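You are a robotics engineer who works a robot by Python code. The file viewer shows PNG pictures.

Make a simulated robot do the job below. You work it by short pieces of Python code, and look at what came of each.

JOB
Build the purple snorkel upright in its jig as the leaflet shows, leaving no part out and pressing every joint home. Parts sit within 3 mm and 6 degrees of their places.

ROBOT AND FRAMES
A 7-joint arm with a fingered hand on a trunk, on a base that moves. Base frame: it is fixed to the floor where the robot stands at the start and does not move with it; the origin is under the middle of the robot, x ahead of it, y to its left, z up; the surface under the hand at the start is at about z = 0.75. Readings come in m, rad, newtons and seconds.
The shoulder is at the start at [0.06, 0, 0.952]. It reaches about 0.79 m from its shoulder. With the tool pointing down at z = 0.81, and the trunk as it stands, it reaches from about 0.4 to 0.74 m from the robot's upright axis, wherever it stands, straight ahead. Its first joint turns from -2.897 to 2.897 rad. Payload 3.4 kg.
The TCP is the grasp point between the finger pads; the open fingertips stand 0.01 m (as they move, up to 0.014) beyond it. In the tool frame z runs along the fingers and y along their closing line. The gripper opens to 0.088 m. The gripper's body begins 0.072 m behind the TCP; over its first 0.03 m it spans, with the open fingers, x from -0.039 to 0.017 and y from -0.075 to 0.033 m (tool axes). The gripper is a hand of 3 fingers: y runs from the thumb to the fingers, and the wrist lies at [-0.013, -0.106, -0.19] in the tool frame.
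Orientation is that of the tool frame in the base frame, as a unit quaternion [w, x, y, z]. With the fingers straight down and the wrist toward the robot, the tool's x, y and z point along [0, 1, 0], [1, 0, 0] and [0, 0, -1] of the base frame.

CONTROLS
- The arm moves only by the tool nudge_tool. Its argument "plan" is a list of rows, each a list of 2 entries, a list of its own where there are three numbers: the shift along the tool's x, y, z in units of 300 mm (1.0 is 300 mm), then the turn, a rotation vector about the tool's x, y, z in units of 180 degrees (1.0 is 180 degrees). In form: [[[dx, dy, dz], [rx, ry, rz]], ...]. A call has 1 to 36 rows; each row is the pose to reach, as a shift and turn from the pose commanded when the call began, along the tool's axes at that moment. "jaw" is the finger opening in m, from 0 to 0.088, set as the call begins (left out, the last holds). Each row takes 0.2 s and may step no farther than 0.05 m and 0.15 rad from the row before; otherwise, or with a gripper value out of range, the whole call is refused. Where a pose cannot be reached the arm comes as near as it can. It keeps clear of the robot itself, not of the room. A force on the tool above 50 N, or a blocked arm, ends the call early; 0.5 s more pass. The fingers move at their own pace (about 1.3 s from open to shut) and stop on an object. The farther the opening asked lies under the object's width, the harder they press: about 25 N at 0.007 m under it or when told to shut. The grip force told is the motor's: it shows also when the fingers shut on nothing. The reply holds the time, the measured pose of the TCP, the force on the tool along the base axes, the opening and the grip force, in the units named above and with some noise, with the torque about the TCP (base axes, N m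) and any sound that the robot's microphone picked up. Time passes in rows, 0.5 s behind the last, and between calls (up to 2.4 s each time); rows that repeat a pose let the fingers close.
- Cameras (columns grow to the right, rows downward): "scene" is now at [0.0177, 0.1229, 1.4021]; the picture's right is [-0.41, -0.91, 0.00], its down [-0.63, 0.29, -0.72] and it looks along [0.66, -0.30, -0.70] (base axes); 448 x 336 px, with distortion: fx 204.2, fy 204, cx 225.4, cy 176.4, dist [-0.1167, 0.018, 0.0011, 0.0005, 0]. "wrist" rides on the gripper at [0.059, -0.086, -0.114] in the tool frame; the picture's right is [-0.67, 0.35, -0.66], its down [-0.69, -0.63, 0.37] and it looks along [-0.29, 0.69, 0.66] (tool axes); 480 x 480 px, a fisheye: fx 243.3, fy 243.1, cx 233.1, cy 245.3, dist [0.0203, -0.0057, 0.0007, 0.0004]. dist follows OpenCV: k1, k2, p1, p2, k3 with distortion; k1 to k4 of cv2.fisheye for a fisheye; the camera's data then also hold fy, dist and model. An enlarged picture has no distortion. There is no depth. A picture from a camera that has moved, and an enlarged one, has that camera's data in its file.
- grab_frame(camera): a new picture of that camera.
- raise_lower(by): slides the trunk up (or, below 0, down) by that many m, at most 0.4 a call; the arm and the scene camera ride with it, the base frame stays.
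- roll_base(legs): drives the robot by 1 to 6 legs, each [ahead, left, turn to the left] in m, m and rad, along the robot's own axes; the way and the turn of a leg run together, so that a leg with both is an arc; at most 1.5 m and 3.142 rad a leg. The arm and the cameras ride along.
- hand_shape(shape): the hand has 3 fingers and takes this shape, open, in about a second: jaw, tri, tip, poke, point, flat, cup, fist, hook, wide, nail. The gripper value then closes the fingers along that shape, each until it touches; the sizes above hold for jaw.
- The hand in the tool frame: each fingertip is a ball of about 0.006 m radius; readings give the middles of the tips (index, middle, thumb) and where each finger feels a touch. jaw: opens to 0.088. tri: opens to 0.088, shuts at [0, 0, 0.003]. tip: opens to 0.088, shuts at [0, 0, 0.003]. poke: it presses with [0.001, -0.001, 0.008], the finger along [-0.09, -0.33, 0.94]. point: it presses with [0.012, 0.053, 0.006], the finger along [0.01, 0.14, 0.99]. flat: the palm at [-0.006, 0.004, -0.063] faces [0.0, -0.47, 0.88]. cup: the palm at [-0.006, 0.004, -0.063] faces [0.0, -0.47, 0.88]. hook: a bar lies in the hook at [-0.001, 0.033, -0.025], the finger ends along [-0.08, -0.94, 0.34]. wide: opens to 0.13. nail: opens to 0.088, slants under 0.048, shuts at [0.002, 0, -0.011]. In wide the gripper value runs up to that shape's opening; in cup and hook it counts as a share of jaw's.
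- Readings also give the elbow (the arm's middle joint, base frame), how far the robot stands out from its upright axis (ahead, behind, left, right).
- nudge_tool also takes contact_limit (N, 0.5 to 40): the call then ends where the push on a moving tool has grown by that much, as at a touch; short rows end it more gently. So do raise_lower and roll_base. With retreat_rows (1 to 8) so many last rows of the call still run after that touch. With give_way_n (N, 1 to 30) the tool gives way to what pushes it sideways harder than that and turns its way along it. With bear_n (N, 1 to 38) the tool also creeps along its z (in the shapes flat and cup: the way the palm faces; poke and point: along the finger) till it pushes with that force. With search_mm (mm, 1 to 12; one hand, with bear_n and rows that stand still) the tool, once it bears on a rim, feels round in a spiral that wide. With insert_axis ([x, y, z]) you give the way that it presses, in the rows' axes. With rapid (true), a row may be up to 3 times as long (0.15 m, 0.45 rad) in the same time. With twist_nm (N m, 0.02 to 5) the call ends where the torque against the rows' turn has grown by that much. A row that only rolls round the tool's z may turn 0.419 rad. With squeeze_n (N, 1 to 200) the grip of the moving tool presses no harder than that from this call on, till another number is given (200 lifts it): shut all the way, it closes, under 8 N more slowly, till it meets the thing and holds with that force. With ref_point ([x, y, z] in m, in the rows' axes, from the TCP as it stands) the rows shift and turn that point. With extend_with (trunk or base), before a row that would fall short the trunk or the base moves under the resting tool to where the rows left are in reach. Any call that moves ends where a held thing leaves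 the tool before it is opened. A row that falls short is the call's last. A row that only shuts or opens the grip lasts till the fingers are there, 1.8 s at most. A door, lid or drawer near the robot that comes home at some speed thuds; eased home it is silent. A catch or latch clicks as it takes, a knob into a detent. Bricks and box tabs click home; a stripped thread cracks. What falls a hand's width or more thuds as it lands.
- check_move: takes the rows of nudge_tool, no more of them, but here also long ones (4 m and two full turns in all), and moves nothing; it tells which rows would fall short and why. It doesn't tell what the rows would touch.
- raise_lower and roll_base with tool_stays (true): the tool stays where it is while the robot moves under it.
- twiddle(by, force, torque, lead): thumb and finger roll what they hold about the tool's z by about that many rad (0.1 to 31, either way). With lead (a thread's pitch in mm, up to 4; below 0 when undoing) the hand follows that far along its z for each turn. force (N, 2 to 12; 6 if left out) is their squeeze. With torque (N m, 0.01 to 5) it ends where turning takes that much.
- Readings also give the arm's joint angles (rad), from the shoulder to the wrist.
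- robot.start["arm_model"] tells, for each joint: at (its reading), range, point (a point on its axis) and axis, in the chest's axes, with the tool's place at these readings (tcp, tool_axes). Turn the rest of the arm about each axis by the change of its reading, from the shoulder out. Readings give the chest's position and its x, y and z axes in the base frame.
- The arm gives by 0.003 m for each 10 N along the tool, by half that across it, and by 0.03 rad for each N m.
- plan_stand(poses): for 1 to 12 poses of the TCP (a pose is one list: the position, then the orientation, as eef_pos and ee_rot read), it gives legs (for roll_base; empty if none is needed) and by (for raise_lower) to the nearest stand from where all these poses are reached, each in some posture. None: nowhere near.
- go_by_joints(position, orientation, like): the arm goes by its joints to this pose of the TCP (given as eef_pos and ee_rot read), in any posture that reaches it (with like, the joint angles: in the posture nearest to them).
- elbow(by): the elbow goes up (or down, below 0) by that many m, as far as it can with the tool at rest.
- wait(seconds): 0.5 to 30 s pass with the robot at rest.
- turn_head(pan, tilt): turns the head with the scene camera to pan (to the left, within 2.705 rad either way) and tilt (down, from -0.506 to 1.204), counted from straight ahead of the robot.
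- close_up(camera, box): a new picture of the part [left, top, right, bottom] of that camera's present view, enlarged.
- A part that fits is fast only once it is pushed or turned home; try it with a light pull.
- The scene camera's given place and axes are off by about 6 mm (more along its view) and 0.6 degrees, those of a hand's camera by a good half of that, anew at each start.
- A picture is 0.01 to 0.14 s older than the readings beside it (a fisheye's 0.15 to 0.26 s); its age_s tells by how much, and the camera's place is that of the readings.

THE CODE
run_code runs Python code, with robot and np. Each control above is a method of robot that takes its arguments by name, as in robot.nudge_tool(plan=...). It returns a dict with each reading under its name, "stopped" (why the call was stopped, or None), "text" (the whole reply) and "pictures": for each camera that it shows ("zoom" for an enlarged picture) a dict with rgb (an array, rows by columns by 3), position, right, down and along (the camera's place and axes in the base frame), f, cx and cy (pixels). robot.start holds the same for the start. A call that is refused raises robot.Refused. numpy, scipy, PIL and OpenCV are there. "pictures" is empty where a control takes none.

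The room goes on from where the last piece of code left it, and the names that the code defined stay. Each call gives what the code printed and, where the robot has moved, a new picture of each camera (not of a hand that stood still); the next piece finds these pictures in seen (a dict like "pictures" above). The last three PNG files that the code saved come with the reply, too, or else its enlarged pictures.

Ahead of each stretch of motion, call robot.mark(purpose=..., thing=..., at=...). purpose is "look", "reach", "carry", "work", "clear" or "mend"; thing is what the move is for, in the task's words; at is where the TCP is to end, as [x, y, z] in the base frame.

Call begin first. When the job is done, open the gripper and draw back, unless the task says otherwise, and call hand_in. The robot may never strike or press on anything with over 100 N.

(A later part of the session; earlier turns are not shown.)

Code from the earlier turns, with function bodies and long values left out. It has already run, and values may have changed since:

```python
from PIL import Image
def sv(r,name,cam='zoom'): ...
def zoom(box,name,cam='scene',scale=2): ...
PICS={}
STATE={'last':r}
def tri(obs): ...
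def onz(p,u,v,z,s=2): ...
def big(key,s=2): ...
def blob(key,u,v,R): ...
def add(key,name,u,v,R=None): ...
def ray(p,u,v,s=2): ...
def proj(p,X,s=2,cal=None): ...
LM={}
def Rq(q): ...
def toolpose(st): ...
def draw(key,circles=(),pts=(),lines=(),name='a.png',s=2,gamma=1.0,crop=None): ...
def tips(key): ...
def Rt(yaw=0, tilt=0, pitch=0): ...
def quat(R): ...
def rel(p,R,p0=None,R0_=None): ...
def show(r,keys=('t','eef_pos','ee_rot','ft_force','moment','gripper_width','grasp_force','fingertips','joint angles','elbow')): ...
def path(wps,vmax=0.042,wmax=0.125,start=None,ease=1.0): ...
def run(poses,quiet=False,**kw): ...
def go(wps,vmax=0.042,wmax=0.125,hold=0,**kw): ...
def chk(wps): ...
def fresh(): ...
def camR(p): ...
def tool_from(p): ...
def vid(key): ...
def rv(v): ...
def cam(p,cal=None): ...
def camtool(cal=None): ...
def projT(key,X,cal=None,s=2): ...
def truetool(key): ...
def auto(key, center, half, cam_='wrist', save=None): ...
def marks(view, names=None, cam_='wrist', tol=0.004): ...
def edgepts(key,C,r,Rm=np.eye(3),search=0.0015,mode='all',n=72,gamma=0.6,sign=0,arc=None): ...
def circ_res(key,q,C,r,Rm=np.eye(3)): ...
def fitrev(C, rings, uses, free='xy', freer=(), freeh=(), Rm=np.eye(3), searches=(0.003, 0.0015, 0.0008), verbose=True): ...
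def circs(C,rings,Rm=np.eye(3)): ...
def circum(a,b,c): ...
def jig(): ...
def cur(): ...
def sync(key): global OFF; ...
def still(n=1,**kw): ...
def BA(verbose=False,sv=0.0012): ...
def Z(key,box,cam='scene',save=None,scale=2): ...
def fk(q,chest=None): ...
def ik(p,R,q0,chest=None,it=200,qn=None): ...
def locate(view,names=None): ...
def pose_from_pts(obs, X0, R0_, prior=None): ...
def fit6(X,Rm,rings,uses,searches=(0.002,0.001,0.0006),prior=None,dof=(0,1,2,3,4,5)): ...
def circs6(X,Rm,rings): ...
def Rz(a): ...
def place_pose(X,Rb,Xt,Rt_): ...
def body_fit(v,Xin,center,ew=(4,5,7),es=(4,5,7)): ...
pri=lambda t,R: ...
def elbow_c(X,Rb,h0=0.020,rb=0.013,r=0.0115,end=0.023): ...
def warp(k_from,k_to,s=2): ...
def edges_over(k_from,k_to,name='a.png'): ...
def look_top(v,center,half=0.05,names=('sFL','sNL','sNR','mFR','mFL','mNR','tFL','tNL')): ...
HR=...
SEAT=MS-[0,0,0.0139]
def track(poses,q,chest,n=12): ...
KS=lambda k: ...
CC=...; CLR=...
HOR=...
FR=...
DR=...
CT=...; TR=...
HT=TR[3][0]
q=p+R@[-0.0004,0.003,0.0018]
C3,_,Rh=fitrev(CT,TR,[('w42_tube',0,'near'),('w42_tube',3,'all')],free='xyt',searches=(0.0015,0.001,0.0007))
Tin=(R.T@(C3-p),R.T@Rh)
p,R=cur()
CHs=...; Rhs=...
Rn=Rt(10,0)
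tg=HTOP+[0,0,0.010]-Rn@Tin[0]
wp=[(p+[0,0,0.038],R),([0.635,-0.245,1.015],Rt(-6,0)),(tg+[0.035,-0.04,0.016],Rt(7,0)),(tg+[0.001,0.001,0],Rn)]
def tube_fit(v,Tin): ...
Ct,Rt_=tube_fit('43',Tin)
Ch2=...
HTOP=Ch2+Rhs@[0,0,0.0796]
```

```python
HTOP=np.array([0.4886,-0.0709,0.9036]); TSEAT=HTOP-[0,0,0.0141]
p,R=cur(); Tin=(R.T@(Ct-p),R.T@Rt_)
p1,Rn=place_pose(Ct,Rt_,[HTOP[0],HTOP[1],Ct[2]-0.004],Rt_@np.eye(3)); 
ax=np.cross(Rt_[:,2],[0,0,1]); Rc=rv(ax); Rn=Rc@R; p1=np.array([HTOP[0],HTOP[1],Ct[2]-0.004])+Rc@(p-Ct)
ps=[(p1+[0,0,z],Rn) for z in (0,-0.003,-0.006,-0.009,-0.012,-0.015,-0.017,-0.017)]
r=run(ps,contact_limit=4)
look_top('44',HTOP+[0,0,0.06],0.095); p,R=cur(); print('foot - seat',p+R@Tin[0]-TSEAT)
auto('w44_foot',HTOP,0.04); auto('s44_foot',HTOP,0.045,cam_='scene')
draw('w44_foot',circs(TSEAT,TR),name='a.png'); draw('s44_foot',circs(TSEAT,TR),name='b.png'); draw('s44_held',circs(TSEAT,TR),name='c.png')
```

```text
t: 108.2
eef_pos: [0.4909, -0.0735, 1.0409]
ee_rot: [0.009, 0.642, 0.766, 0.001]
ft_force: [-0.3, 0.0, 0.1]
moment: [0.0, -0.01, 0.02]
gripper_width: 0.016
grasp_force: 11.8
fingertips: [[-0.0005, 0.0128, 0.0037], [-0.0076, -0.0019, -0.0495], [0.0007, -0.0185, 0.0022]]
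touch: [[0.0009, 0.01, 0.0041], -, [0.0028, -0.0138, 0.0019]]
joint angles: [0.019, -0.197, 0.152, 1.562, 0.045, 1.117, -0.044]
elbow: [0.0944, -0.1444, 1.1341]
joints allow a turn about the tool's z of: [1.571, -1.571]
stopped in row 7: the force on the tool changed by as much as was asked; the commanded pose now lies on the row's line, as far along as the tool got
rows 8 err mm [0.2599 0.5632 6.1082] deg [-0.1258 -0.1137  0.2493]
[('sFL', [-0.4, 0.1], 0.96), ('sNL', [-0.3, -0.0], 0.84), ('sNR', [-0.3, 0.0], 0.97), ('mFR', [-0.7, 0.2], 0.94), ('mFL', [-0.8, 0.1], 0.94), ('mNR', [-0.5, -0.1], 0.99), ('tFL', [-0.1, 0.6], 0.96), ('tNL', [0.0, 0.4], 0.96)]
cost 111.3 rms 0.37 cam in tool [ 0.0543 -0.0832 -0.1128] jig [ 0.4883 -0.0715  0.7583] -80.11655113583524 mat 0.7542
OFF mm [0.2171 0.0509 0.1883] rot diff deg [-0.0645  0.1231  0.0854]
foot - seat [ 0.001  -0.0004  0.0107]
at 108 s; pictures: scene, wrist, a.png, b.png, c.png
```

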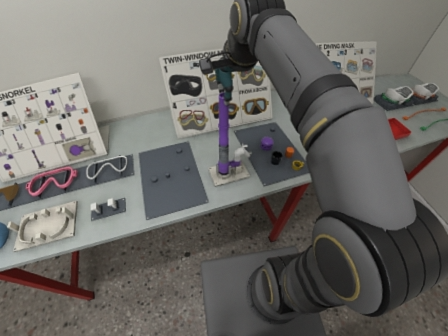

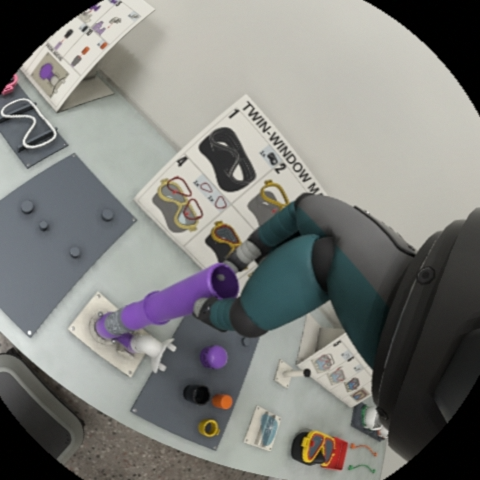

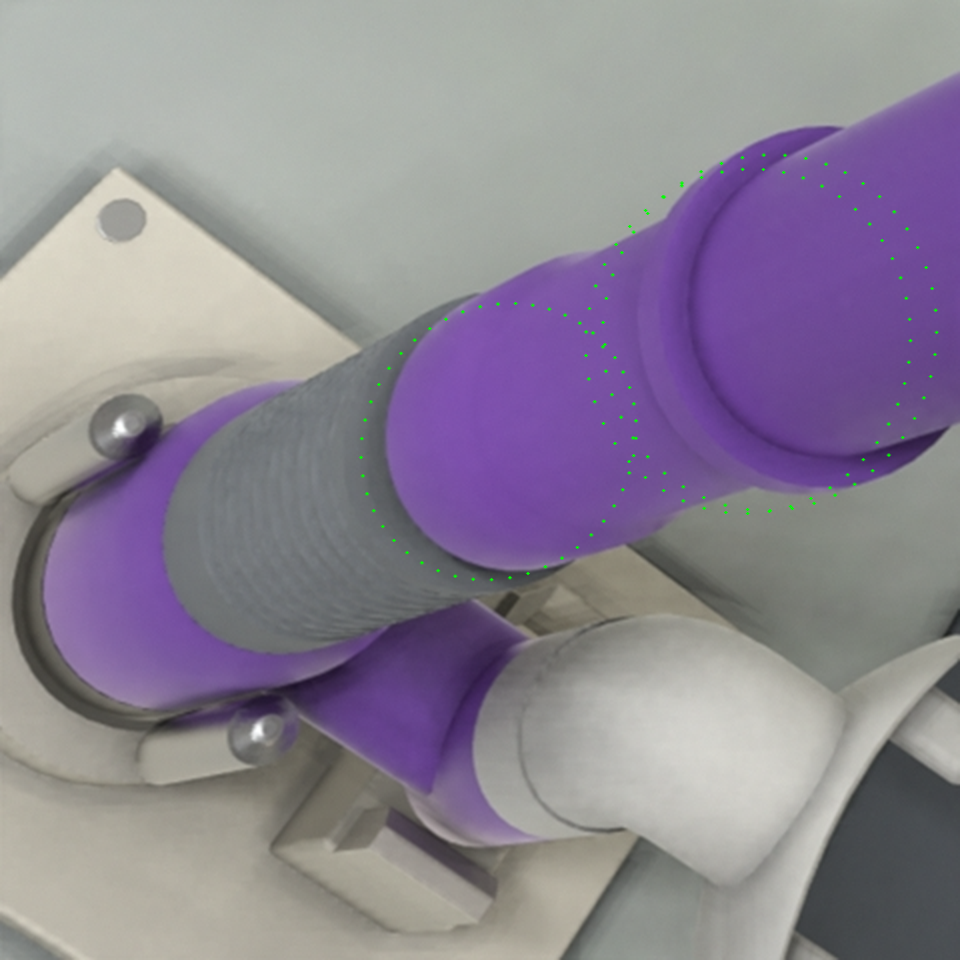

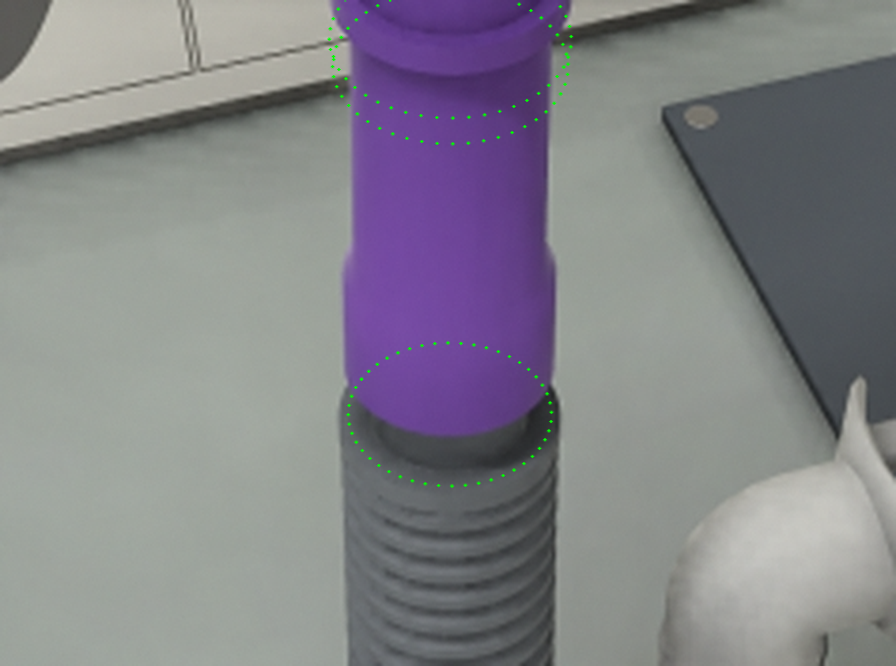

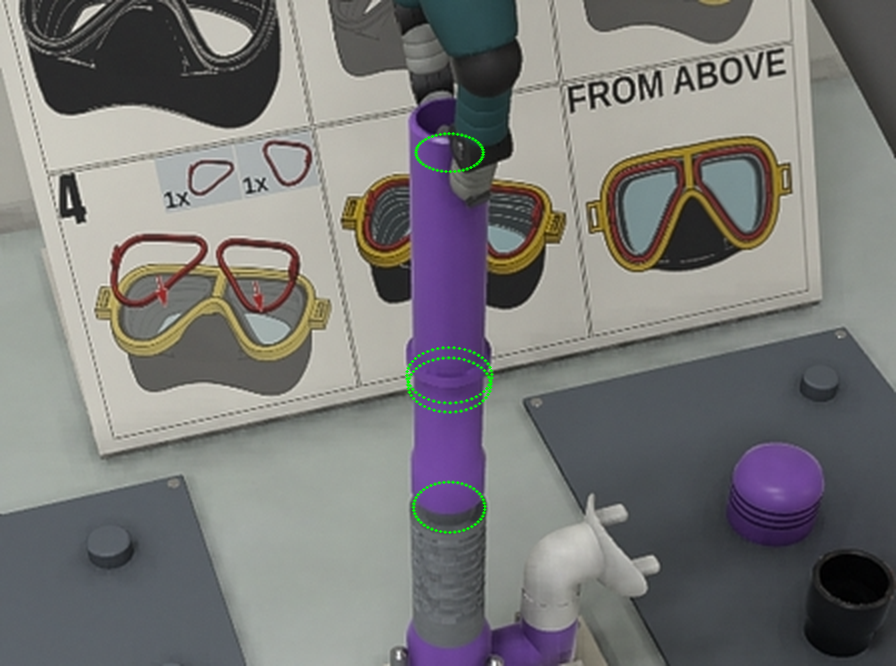

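```python
p,R=cur(); d=np.array([-0.0005,0,0])
robot.mark(purpose='work',thing='purple tube',at=list(map(float,p+d-[0,0,0.011])))
ps=[(p+d+[0,0,z],R) for z in (-0.002,-0.005,-0.008,-0.011,-0.014,-0.017,-0.020,-0.0225,-0.0225)]
r=run(ps,contact_limit=27,squeeze_n=25,jaw=0.0)
look_top('45',HTOP+[0,0,0.06],0.095); p,R=cur(); print('foot - seat',p+R@Tin[0]-TSEAT)
auto('w45_foot',HTOP,0.04); auto('s45_foot',HTOP,0.045,cam_='scene')
draw('w45_held',circs(TSEAT,TR),name='a.png'); draw('s45_foot',circs(TSEAT,TR),name='b.png'); draw('s45_held',circs(TSEAT,TR),name='c.png')
```

```text
t: 110.2
eef_pos: [0.4906, -0.0731, 1.0288]
ee_rot: [0.012, 0.642, 0.766, 0.005]
ft_force: [0.3, 0.1, 20.5]
moment: [0.0, 0.02, -0.03]
gripper_width: 0.0141
grasp_force: 25.6
fingertips: [[-0.0005, 0.0128, 0.0037], [-0.0076, -0.0019, -0.0495], [0.0005, -0.0175, 0.0017]]
touch: [[0.0001, 0.0103, 0.0025], -, [-0.0002, -0.0142, 0.0022]]
joint angles: [0.017, -0.222, 0.15, 1.63, 0.051, 1.061, -0.047]
elbow: [0.0849, -0.1455, 1.1325]
joints allow a turn about the tool's z of: [1.571, -1.745]
heard: snap
rows 9 err mm [ 0.2  0.4 10.4] deg [ 0.1305 -0.5581  0.0038]
[('sFL', [1.2, 0.8], 0.97), ('sNL', [1.3, 0.6], 0.86), ('sNR', [1.4, 0.9], 0.97), ('mFR', [1.2, 1.0], 0.94), ('mFL', [1.0, 1.1], 0.93), ('mNR', [1.3, 0.5], 0.98), ('tFL', [1.7, 1.7], 0.96), ('tNL', [1.8, 1.8], 0.96)]
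cost 114.4 rms 0.37 cam in tool [ 0.0543 -0.0832 -0.1128] jig [ 0.4883 -0.0715  0.7583] -80.11787548825426 mat 0.7543
OFF mm [-1.0926 -0.3622  0.3687] rot diff deg [-0.0807 -0.0199  0.0448]
foot - seat [ 0.0007 -0.0001 -0.0012]
at 110 s; pictures: scene, wrist, a.png, b.png, c.png
```

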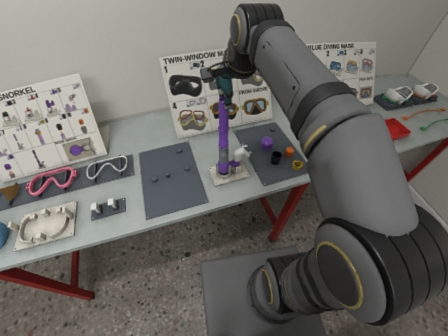

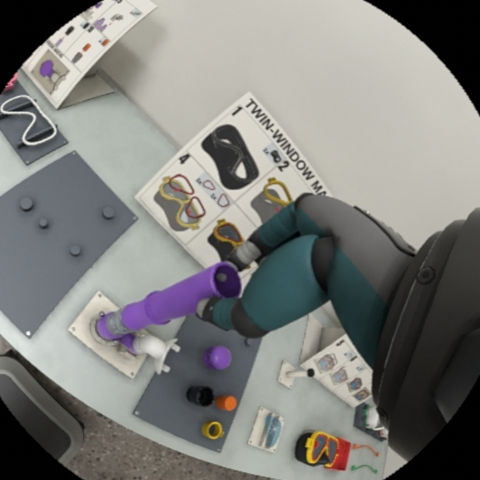

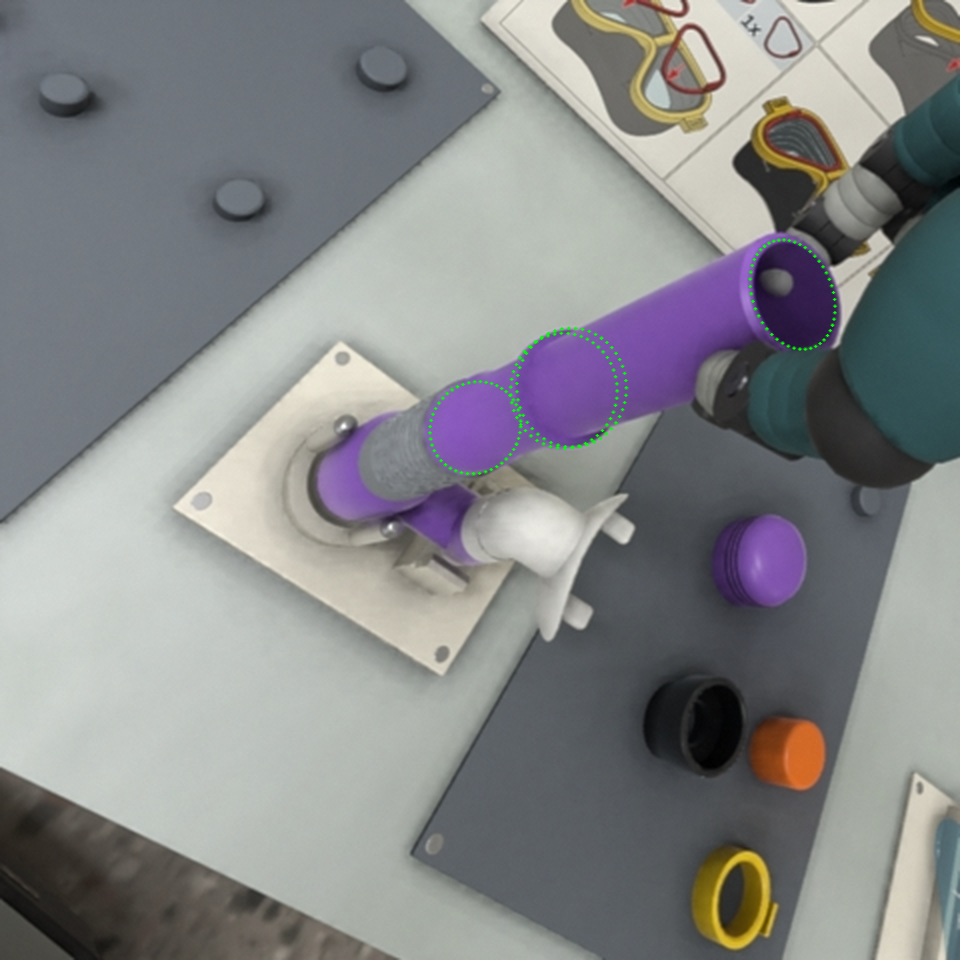

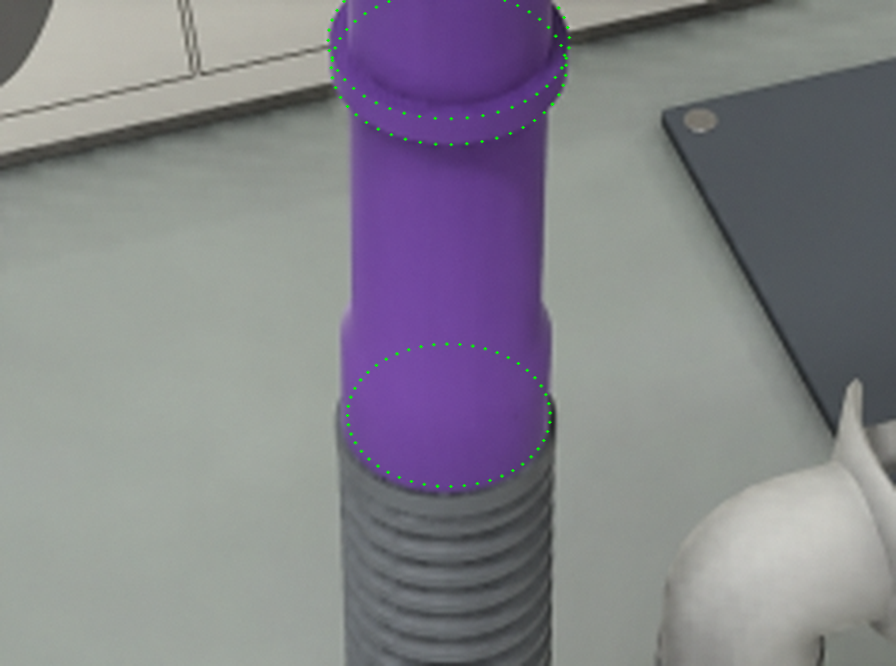

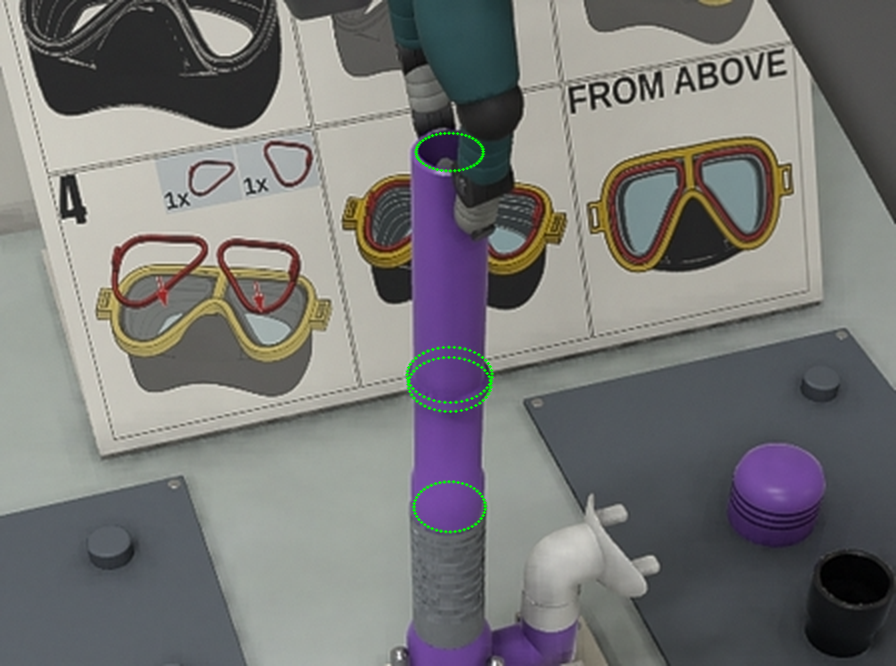

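```python
import inspect
print(cur())
print({k:v for k,v in STATE['last'].items() if k not in('pictures','text')})
```

```text
(array([ 0.4895, -0.0735,  1.0292]), array([[-0.1746,  0.9843,  0.0248],
       [ 0.9846,  0.1749, -0.0078],
       [-0.012 ,  0.0231, -0.9997]]))
{'stopped': None, 't': 110.2, 'eef_pos': [0.4906, -0.0731, 1.0288], 'ee_rot': [0.012, 0.642, 0.766, 0.005], 'ft_force': [0.3, 0.1, 20.5], 'moment': [0.0, 0.02, -0.03], 'gripper_width': 0.0141, 'grasp_force': 25.6, 'shape': 'tip', 'fingertips': [[-0.0005, 0.0128, 0.0037], [-0.0076, -0.0019, -0.0495], [0.0005, -0.0175, 0.0017]], 'touch': [[0.0001, 0.0103, 0.0025], None, [-0.0002, -0.0142, 0.0022]], 'joint angles': [0.017, -0.222, 0.15, 1.63, 0.051, 1.061, -0.047], 'elbow': [0.0849, -0.1455, 1.1325], "joints allow a turn about the tool's z of": [1.571, -1.745], 'trunk travel left (down, up)': [-0.345, 0.245], 'robot x, y, heading': [0.0457, -0.153, -0.0], 'stands out': [0.475, 0.269, 0.281, 0.281], 'chest position': [0.0486, -0.1502, 0.8719], 'chest axes': [[1.0, 0.0023, 0.002], [-0.0023, 1.0, -0.0004], [-0.002, 0.0004, 1.0]], 'head pan, tilt': [-0.15, 0.92], 'heard': 'snap'}
at 110 s; pictures: none, as the robot has not moved
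```

```python
p,R=cur()
robot.mark(purpose='clear',thing='purple tube',at=[0.489,-0.072,1.085])
r=run([(p+[0,0,0.006],R),(p+[0,0,0.0105],R)])
print(r['ft_force'])
```

```text
t: 110.9
eef_pos: [0.4905, -0.0745, 1.0315]
ee_rot: [0.009, 0.642, 0.766, 0.001]
ft_force: [0.4, 0.1, 2.9]
moment: [-0.02, -0.05, 0.01]
gripper_width: 0.0138
grasp_force: 25.1
fingertips: [[-0.0005, 0.0128, 0.0037], [-0.0076, -0.0019, -0.0495], [0.0005, -0.0175, 0.0017]]
touch: [[0.0005, 0.0101, 0.0045], -, [0.0002, -0.0147, 0.0016]]
joint angles: [0.019, -0.213, 0.15, 1.611, 0.051, 1.082, -0.047]
elbow: [0.0883, -0.147, 1.1305]
joints allow a turn about the tool's z of: [1.571, -1.745]
rows 2 err mm [-0.1 -1.4 -7.8] deg [-0.1305  0.5581 -0.0038]
[0.4, 0.1, 2.9]
at 111 s; pictures: scene, wrist
```

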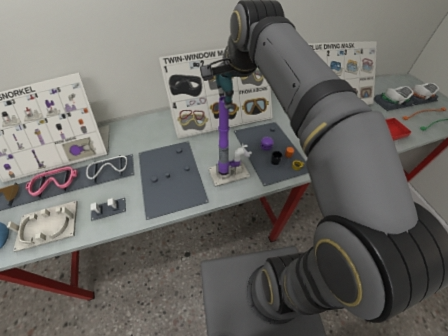

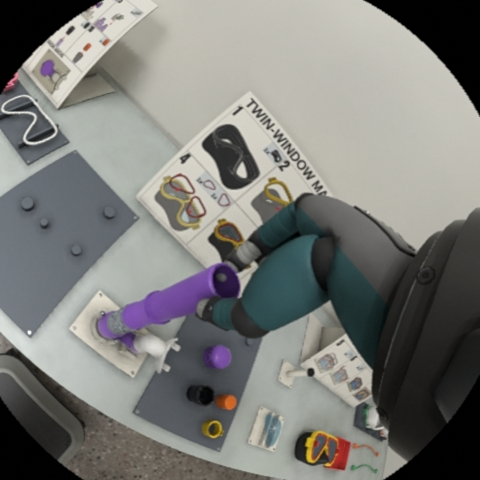

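```python
r=still(1,jaw=0.048)
if r['gripper_width']>0.04:
    r=robot.raise_lower(by=0.05); STATE['last']=r; show(r)
print(r['fingertips'],r['chest position'])
```

```text
t: 112.3
eef_pos: [0.4902, -0.0741, 1.03]
ee_rot: [0.008, 0.642, 0.767, 0.001]
ft_force: [-0.6, 0.2, 0.4]
mean force: [0.01, -0.1, 1.09]
moment: [0.0, -0.02, 0.01]
gripper_width: 0.0473
grasp_force: 0.1
fingertips: [[0.0003, 0.0299, 0.004], [-0.0084, -0.003, -0.0409], [0.0005, -0.0306, 0.0017]]
joint angles: [0.019, -0.213, 0.15, 1.616, 0.051, 1.08, -0.049]
elbow: [0.0868, -0.1428, 1.1347]
joints allow a turn about the tool's z of: [1.571, -1.745]
rows 1 err mm [-0.3  0.4 -1.5] deg [0.0735 0.0888 0.0737]
t: 113.5
eef_pos: [0.49, -0.0736, 1.0795]
ee_rot: [0.008, 0.642, 0.767, 0.001]
ft_force: [0.1, -0.8, 0.5]
moment: [-0.02, -0.02, -0.02]
gripper_width: 0.0477
grasp_force: 0.0
fingertips: [[0.0003, 0.0299, 0.004], [-0.0075, -0.0033, -0.0398], [0.0005, -0.0306, 0.0017]]
joint angles: [0.026, -0.215, 0.155, 1.618, 0.052, 1.08, -0.051]
elbow: [0.0871, -0.1443, 1.1815]
[[0.0003, 0.0299, 0.004], [-0.0075, -0.0033, -0.0398], [0.0005, -0.0306, 0.0017]] [0.049, -0.1503, 0.9218]
at 114 s; pictures: scene, wrist
```

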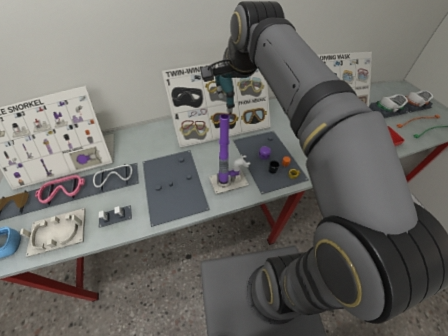

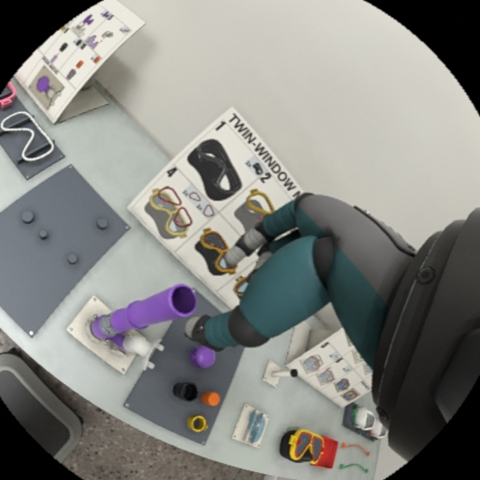

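```python
locate('w46',['sFL','sNL','sNR','mFR','mFL','mNR','mNL','tFL','tNL','rFL','rNL','rNR'])
marks('s46',None,cam_='scene'); BA(); SV='s46'
auto('w46_top',[0.4886,-0.0709,1.0],0.06,save=True)
auto('w46_clip',[CC[0],CC[1],0.765],0.035,save=True)
auto('s46_clip',[CC[0],CC[1],0.765],0.04,cam_='scene',save=True)
print(CLR,TR,HOR,FR,DR)
print([k for k in PICS if 'leaf' in k or 'L' in k.split('_')[-1][:1]])
```

```text
[('sFL', [-0.1, 0.8], 0.96), ('sNL', [-0.0, 0.7], 0.81), ('sNR', [-0.1, 0.8], 0.97), ('mFR', [-0.3, 0.8], 0.94), ('mFL', [-0.2, 0.8], 0.95), ('mNR', [-0.2, 0.6], 0.99), ('rNR', [-0.1, 0.8], 0.83)]
cost 115.4 rms 0.37 cam in tool [ 0.0543 -0.0832 -0.1128] jig [ 0.4883 -0.0715  0.7583] -80.11935355628016 mat 0.7543
OFF mm [ 0.0542 -0.6429  0.0391] rot diff deg [-0.1333  0.0672 -0.0136]
[('mFL', [0.0, -0.1], 0.91), ('mFR', [-0.1, -0.2], 0.84), ('mNL', [-0.0, -0.1], 0.95), ('mNR', [0.1, -0.1], 0.94), ('rFL', [-0.1, -0.2], 0.89), ('rNL', [0.1, -0.2], 0.94), ('rNR', [0.1, -0.2], 0.89), ('sFL', [0.1, -0.1], 0.96), ('sNL', [0.1, -0.0], 0.97), ('sNR', [0.1, -0.1], 0.97), ('uF', [-0.2, -0.1], 0.86), ('uN', [0.0, -0.1], 0.92)]
cost 116.0 rms 0.36 cam in tool [ 0.0543 -0.0832 -0.1128] jig [ 0.4883 -0.0715  0.7583] -80.1176699560802 mat 0.7543
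Traceback (most recent call last):
  File "code96", line 3, in <module>
    auto('w46_top',[0.4886,-0.0709,1.0],0.06,save=True)
    ~~~~^^^^^^^^^^^^^^^^^^^^^^^^^^^^^^^^^^^^^^^^^^^^^^^
  File "code20", line 18, in auto
    return Z(key,box,cam=cam_,save=save)
  File "code31", line 2, in Z
    p=_Z(key,box,cam,save,scale); p['key']=key; p['R']=camR(p)
  File "code6", line 11, in Z
    im=Image.fromarray(p['rgb']); im=im.resize((int(im.width*scale),int(im.height*scale)),Image.LANCZOS); im.save(save)
                                                                                                          ~~~~~~~^^^^^^
ValueError: unknown file extension:
at 114 s; pictures: 1195_zoom.png, 1197_zoom.png, 1199_zoom.png
```

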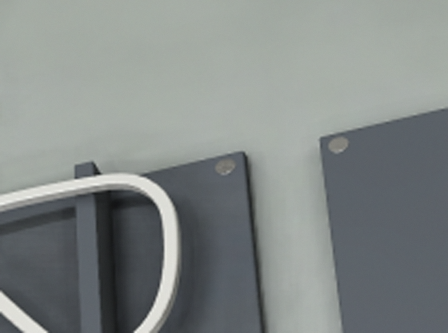

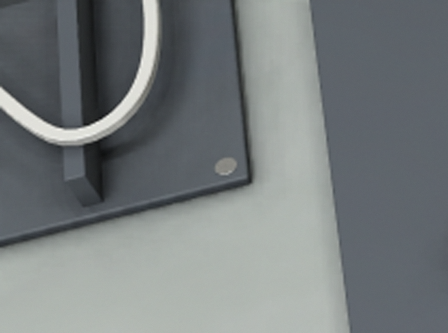

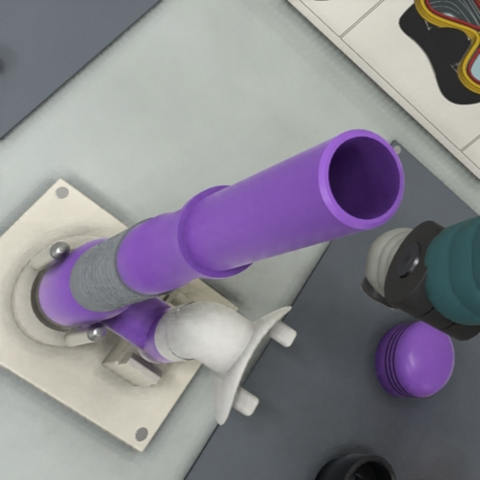

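```python
auto('w46_top',[0.4886,-0.0709,1.0],0.06,save='a.png')
auto('w46_clip',[CC[0],CC[1],0.765],0.035,save='b.png')
auto('s46_clip',[CC[0],CC[1],0.765],0.04,cam_='scene',save='c.png')
print(CLR,TR,HOR,FR,DR)
print([k for k in PICS if not any(k.endswith('_'+n) for n in LM)])
```

```text
[[0.0005, np.float64(0.01748643289000098)], [np.float64(0.015092780300569908), np.float64(0.012960558950403562)], [np.float64(0.016234966960750396), np.float64(0.016404122195158004)]] [[0.0005, 0.0137], [0.0599, 0.0146], [0.0642, 0.0149], [np.float64(0.14987282492778203), np.float64(0.01029710591708189)]] [[0.0005, np.float64(0.01600541057258098)], [np.float64(0.03698057664659455), np.float64(0.015852918937116142)], [np.float64(0.03679927593548348), np.float64(0.018937047876797196)]] [[0.001, np.float64(0.013390212514775287)], [np.float64(0.029163640606519214), np.float64(0.013641188118881336)]] [[0.0005, np.float64(0.022442951387525358)], [np.float64(0.03035638623443536), np.float64(0.020473724816637413)]]
['s1_left', 's1_jig', 's1_right', 's1_leaf_above', 's1_leaf_fin', 's2_jig', 'w0_jig', 's2_left', 'w0_left', 'w0_right', 's2_right', 's2_body', 's2_mouth', 's2_valve', 's2_tube', 's2_small', 'w0_small', 'w0_tube', 'w0_body', 'w0_mouth', 'w0_fing', 's2_fing', 'w0_tip', 's2_tip', 'w1_jig', 'w1_left', 'w1_right', 'w1_near', 'w1_fing', 's3_fing', 'w1_near2', 'w1_idx', 'w1_thb', 'w2_cap', 'w3_cap', 'w4_cap', 'w5_cap', 'w5_held', 's5_held', 'w6_jig', 's6_jig', 'w6_held', 'w7_held', 'w8_valve', 'w8_body', 's8_jig', 'w8_jig', 'w9_valve', 'w10_valve', 'w11_valve', 'w12_jig', 's12_jig', 'w12_held', 'w13_held', 'w14_held', 'w15_held', 's15_body', 'w16_body', 's16_jig', 'w16_jig', 'w16_above', 's16_leaf', 'w17_body', 'w18_body', 's18_body', 'w19_held', 's19_held', 'w20_held', 's20_held', 'w21_held',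 's21_held', 'w22_held', 's22_held', 'w23_held', 's23_held', 'w24_held', 's24_held', 'w24_mouth', 's24_mouth', 'w25_mouth', 'w25_jig', 'w26_mouth', 'w27_mouth', 's27_mouth', 'w28_held', 's28_held', 'w29_held', 's29_held', 'w30_held', 's30_held', 'w31_held', 's31_held', 'w32_held', 's32_held', 'w32_hose', 's32_hose', 'w33_hose', 'w33_jig', 's33_jig', 'w34_hose', 'w35_hose', 'w36_held', 's36_held', 'w36_hose', 'w37_held', 's37_held', 'w38_held', 's38_held', 's38_tube', 'w38_tube', 's38_tubeb', 's38_floor', 'w39_dome', 's39_dome', 'w39_housing', 's39_housing', 'w39_float', 's39_float', 'w39_clip', 's39_clip', 's39_jig', 'w39_jig', 'w40_tube', 's40_tube', 'w41_tube', 'w42_tube', 'w43_held', 's43_held', 'w43_foot', 's43_foot', 'w44_held', 's44_held', 'w44_foot', 's44_foot', 'w45_held', 's45_held', 'w45_foot', 's45_foot', 'w46_top', 'w46_clip', 's46_clip']
at 114 s; pictures: a.png, b.png, c.png
```

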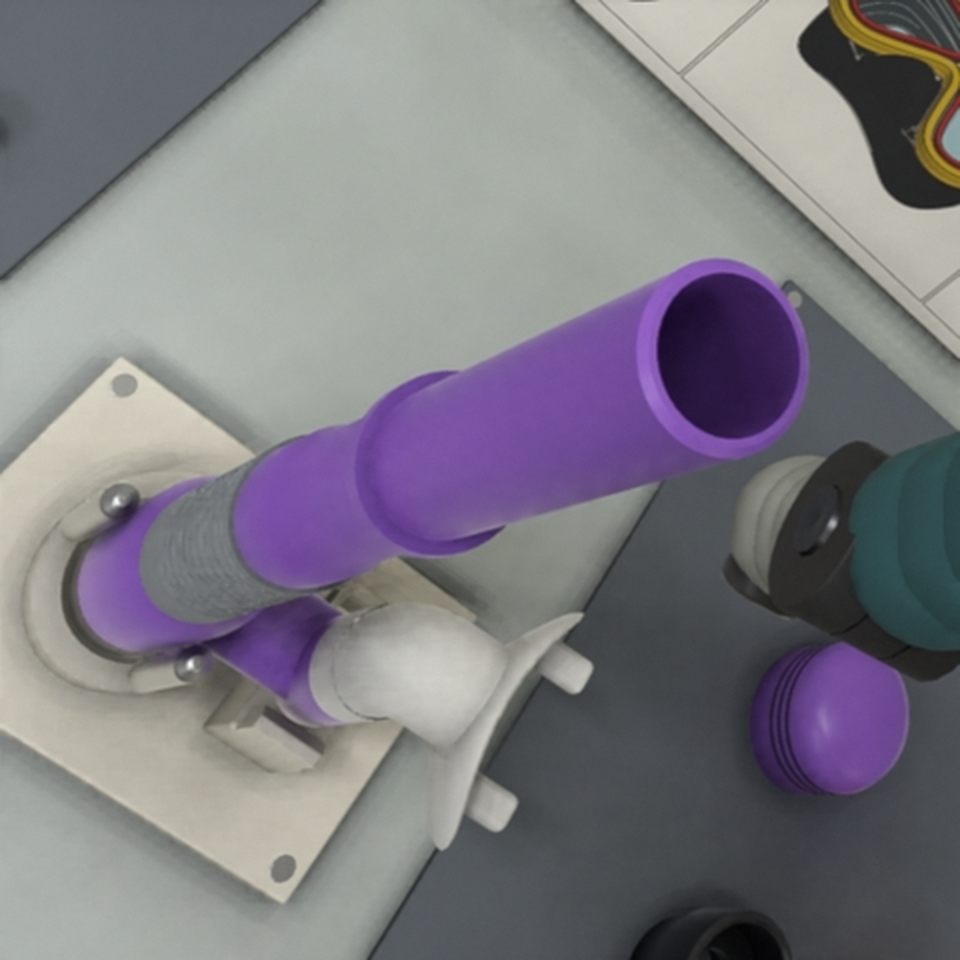

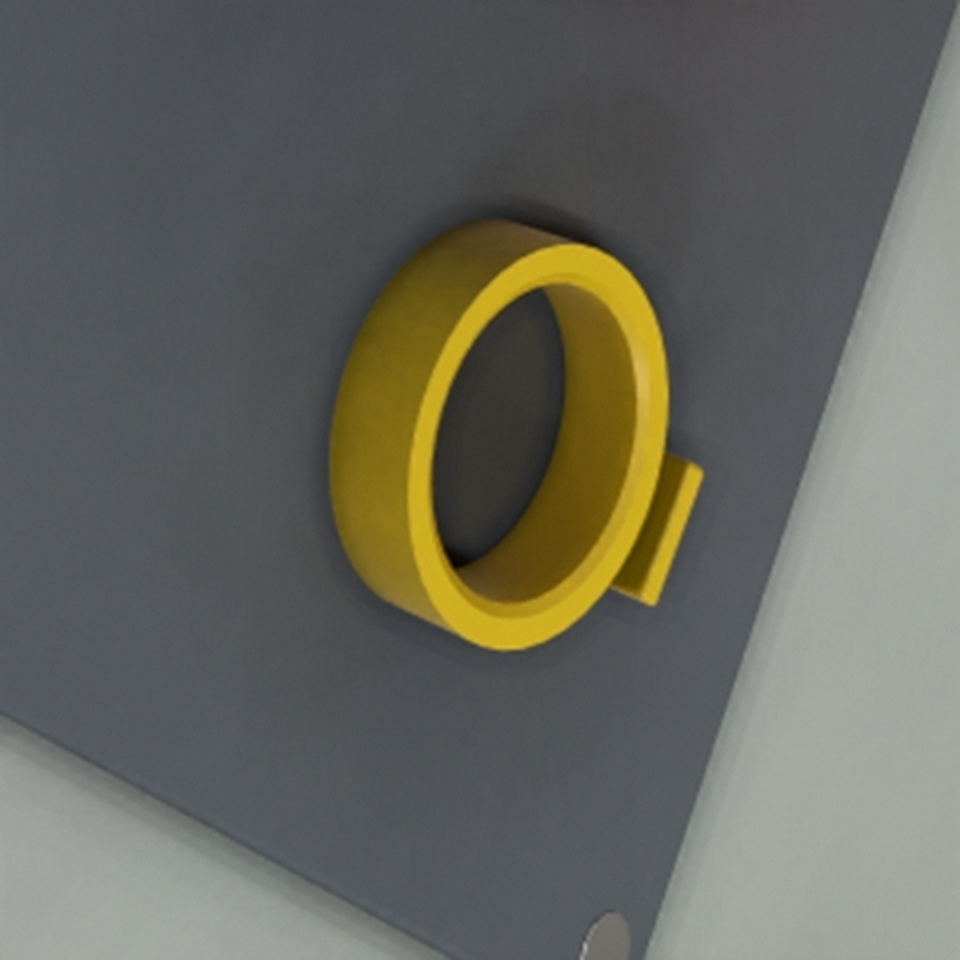

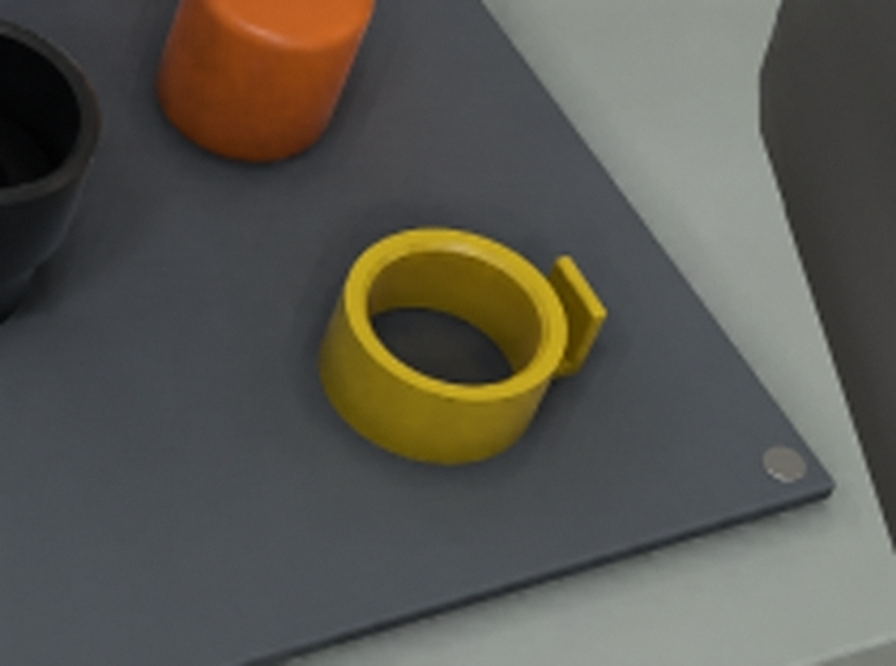

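```python
Z('s46_leaf',[0,88,112,196],cam='scene',save='a.png')
Image.fromarray(big('s1_leaf_above')).save('b.png'); Image.fromarray(big('s1_leaf_fin')).save('c.png')
```

```text
at 114 s; pictures: a.png, b.png, c.png
```

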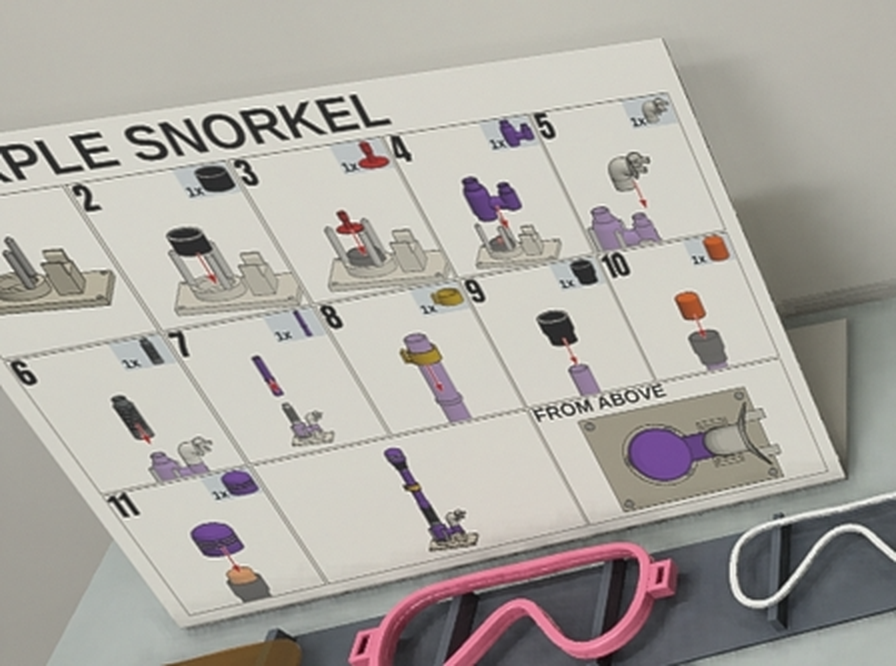

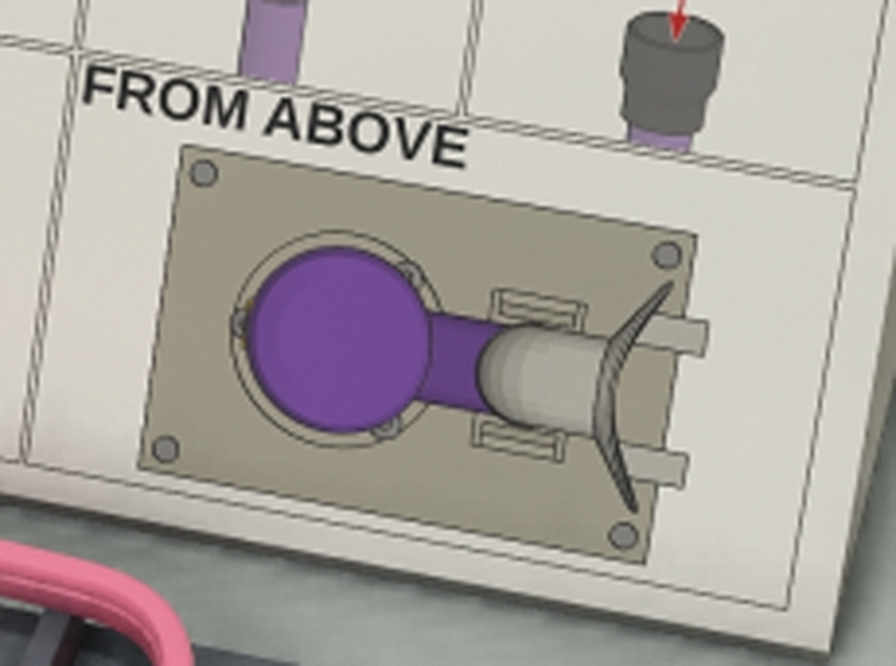

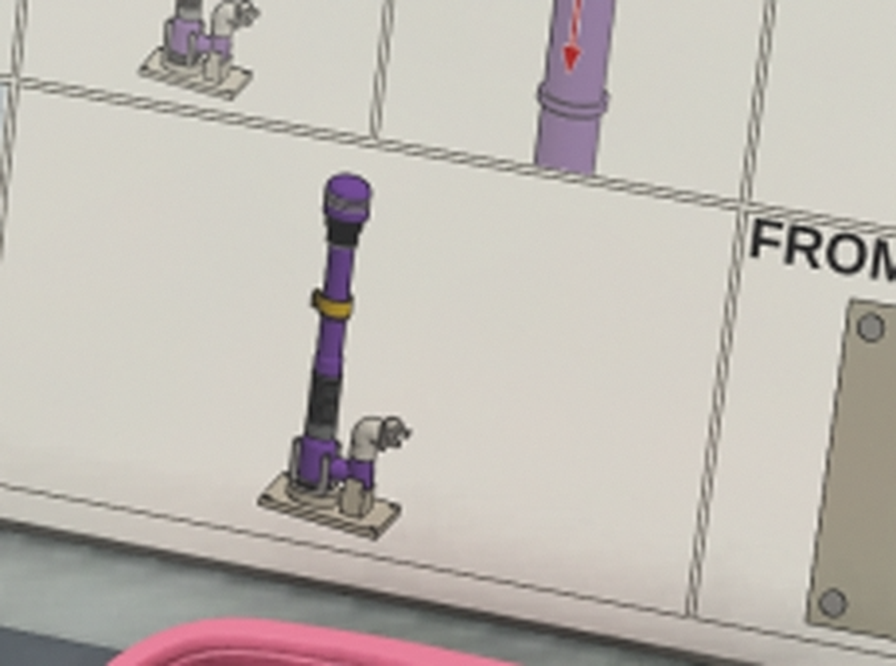

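```python
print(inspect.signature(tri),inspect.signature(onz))
ZM=0.7543
Cc,Cr,_=fitrev([CC[0],CC[1],ZM],[[0.0005,0.0166],[0.0152,0.013],[0.0162,0.0164]],[('w46_clip',2,'all'),('s46_clip',2,'all'),('w46_clip',0,'near'),('s46_clip',0,'near')],free='xy',freer=(0,2),freeh=(2,))
draw('w46_clip',circs(Cc,Cr),name='a.png'); draw('s46_clip',circs(Cc,Cr),name='b.png')
auto('s46_top',[0.4886,-0.0709,1.0],0.06,cam_='scene')
Ct,Tr,Rm=fitrev([0.4886,-0.0709,0.8895],[[0.0599,0.0146],[0.0642,0.0149],[0.1499,0.0103],[0.1499,0.0124]],[('w46_top',2,'all'),('s46_top',2,'all'),('w46_top',3,'far'),('w46_top',0,'near')],free='xyz',freer=(3,))
draw('w46_top',circs(Ct,Tr,Rm),name='c.png')
```

```text
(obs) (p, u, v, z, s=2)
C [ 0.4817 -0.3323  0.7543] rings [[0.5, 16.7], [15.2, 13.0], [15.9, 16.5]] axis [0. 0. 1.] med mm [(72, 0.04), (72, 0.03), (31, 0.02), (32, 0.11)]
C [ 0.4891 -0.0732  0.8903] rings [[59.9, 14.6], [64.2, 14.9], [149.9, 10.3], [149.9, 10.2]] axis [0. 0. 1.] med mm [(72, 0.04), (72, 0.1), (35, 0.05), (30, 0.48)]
at 114 s; pictures: a.png, b.png, c.png
```

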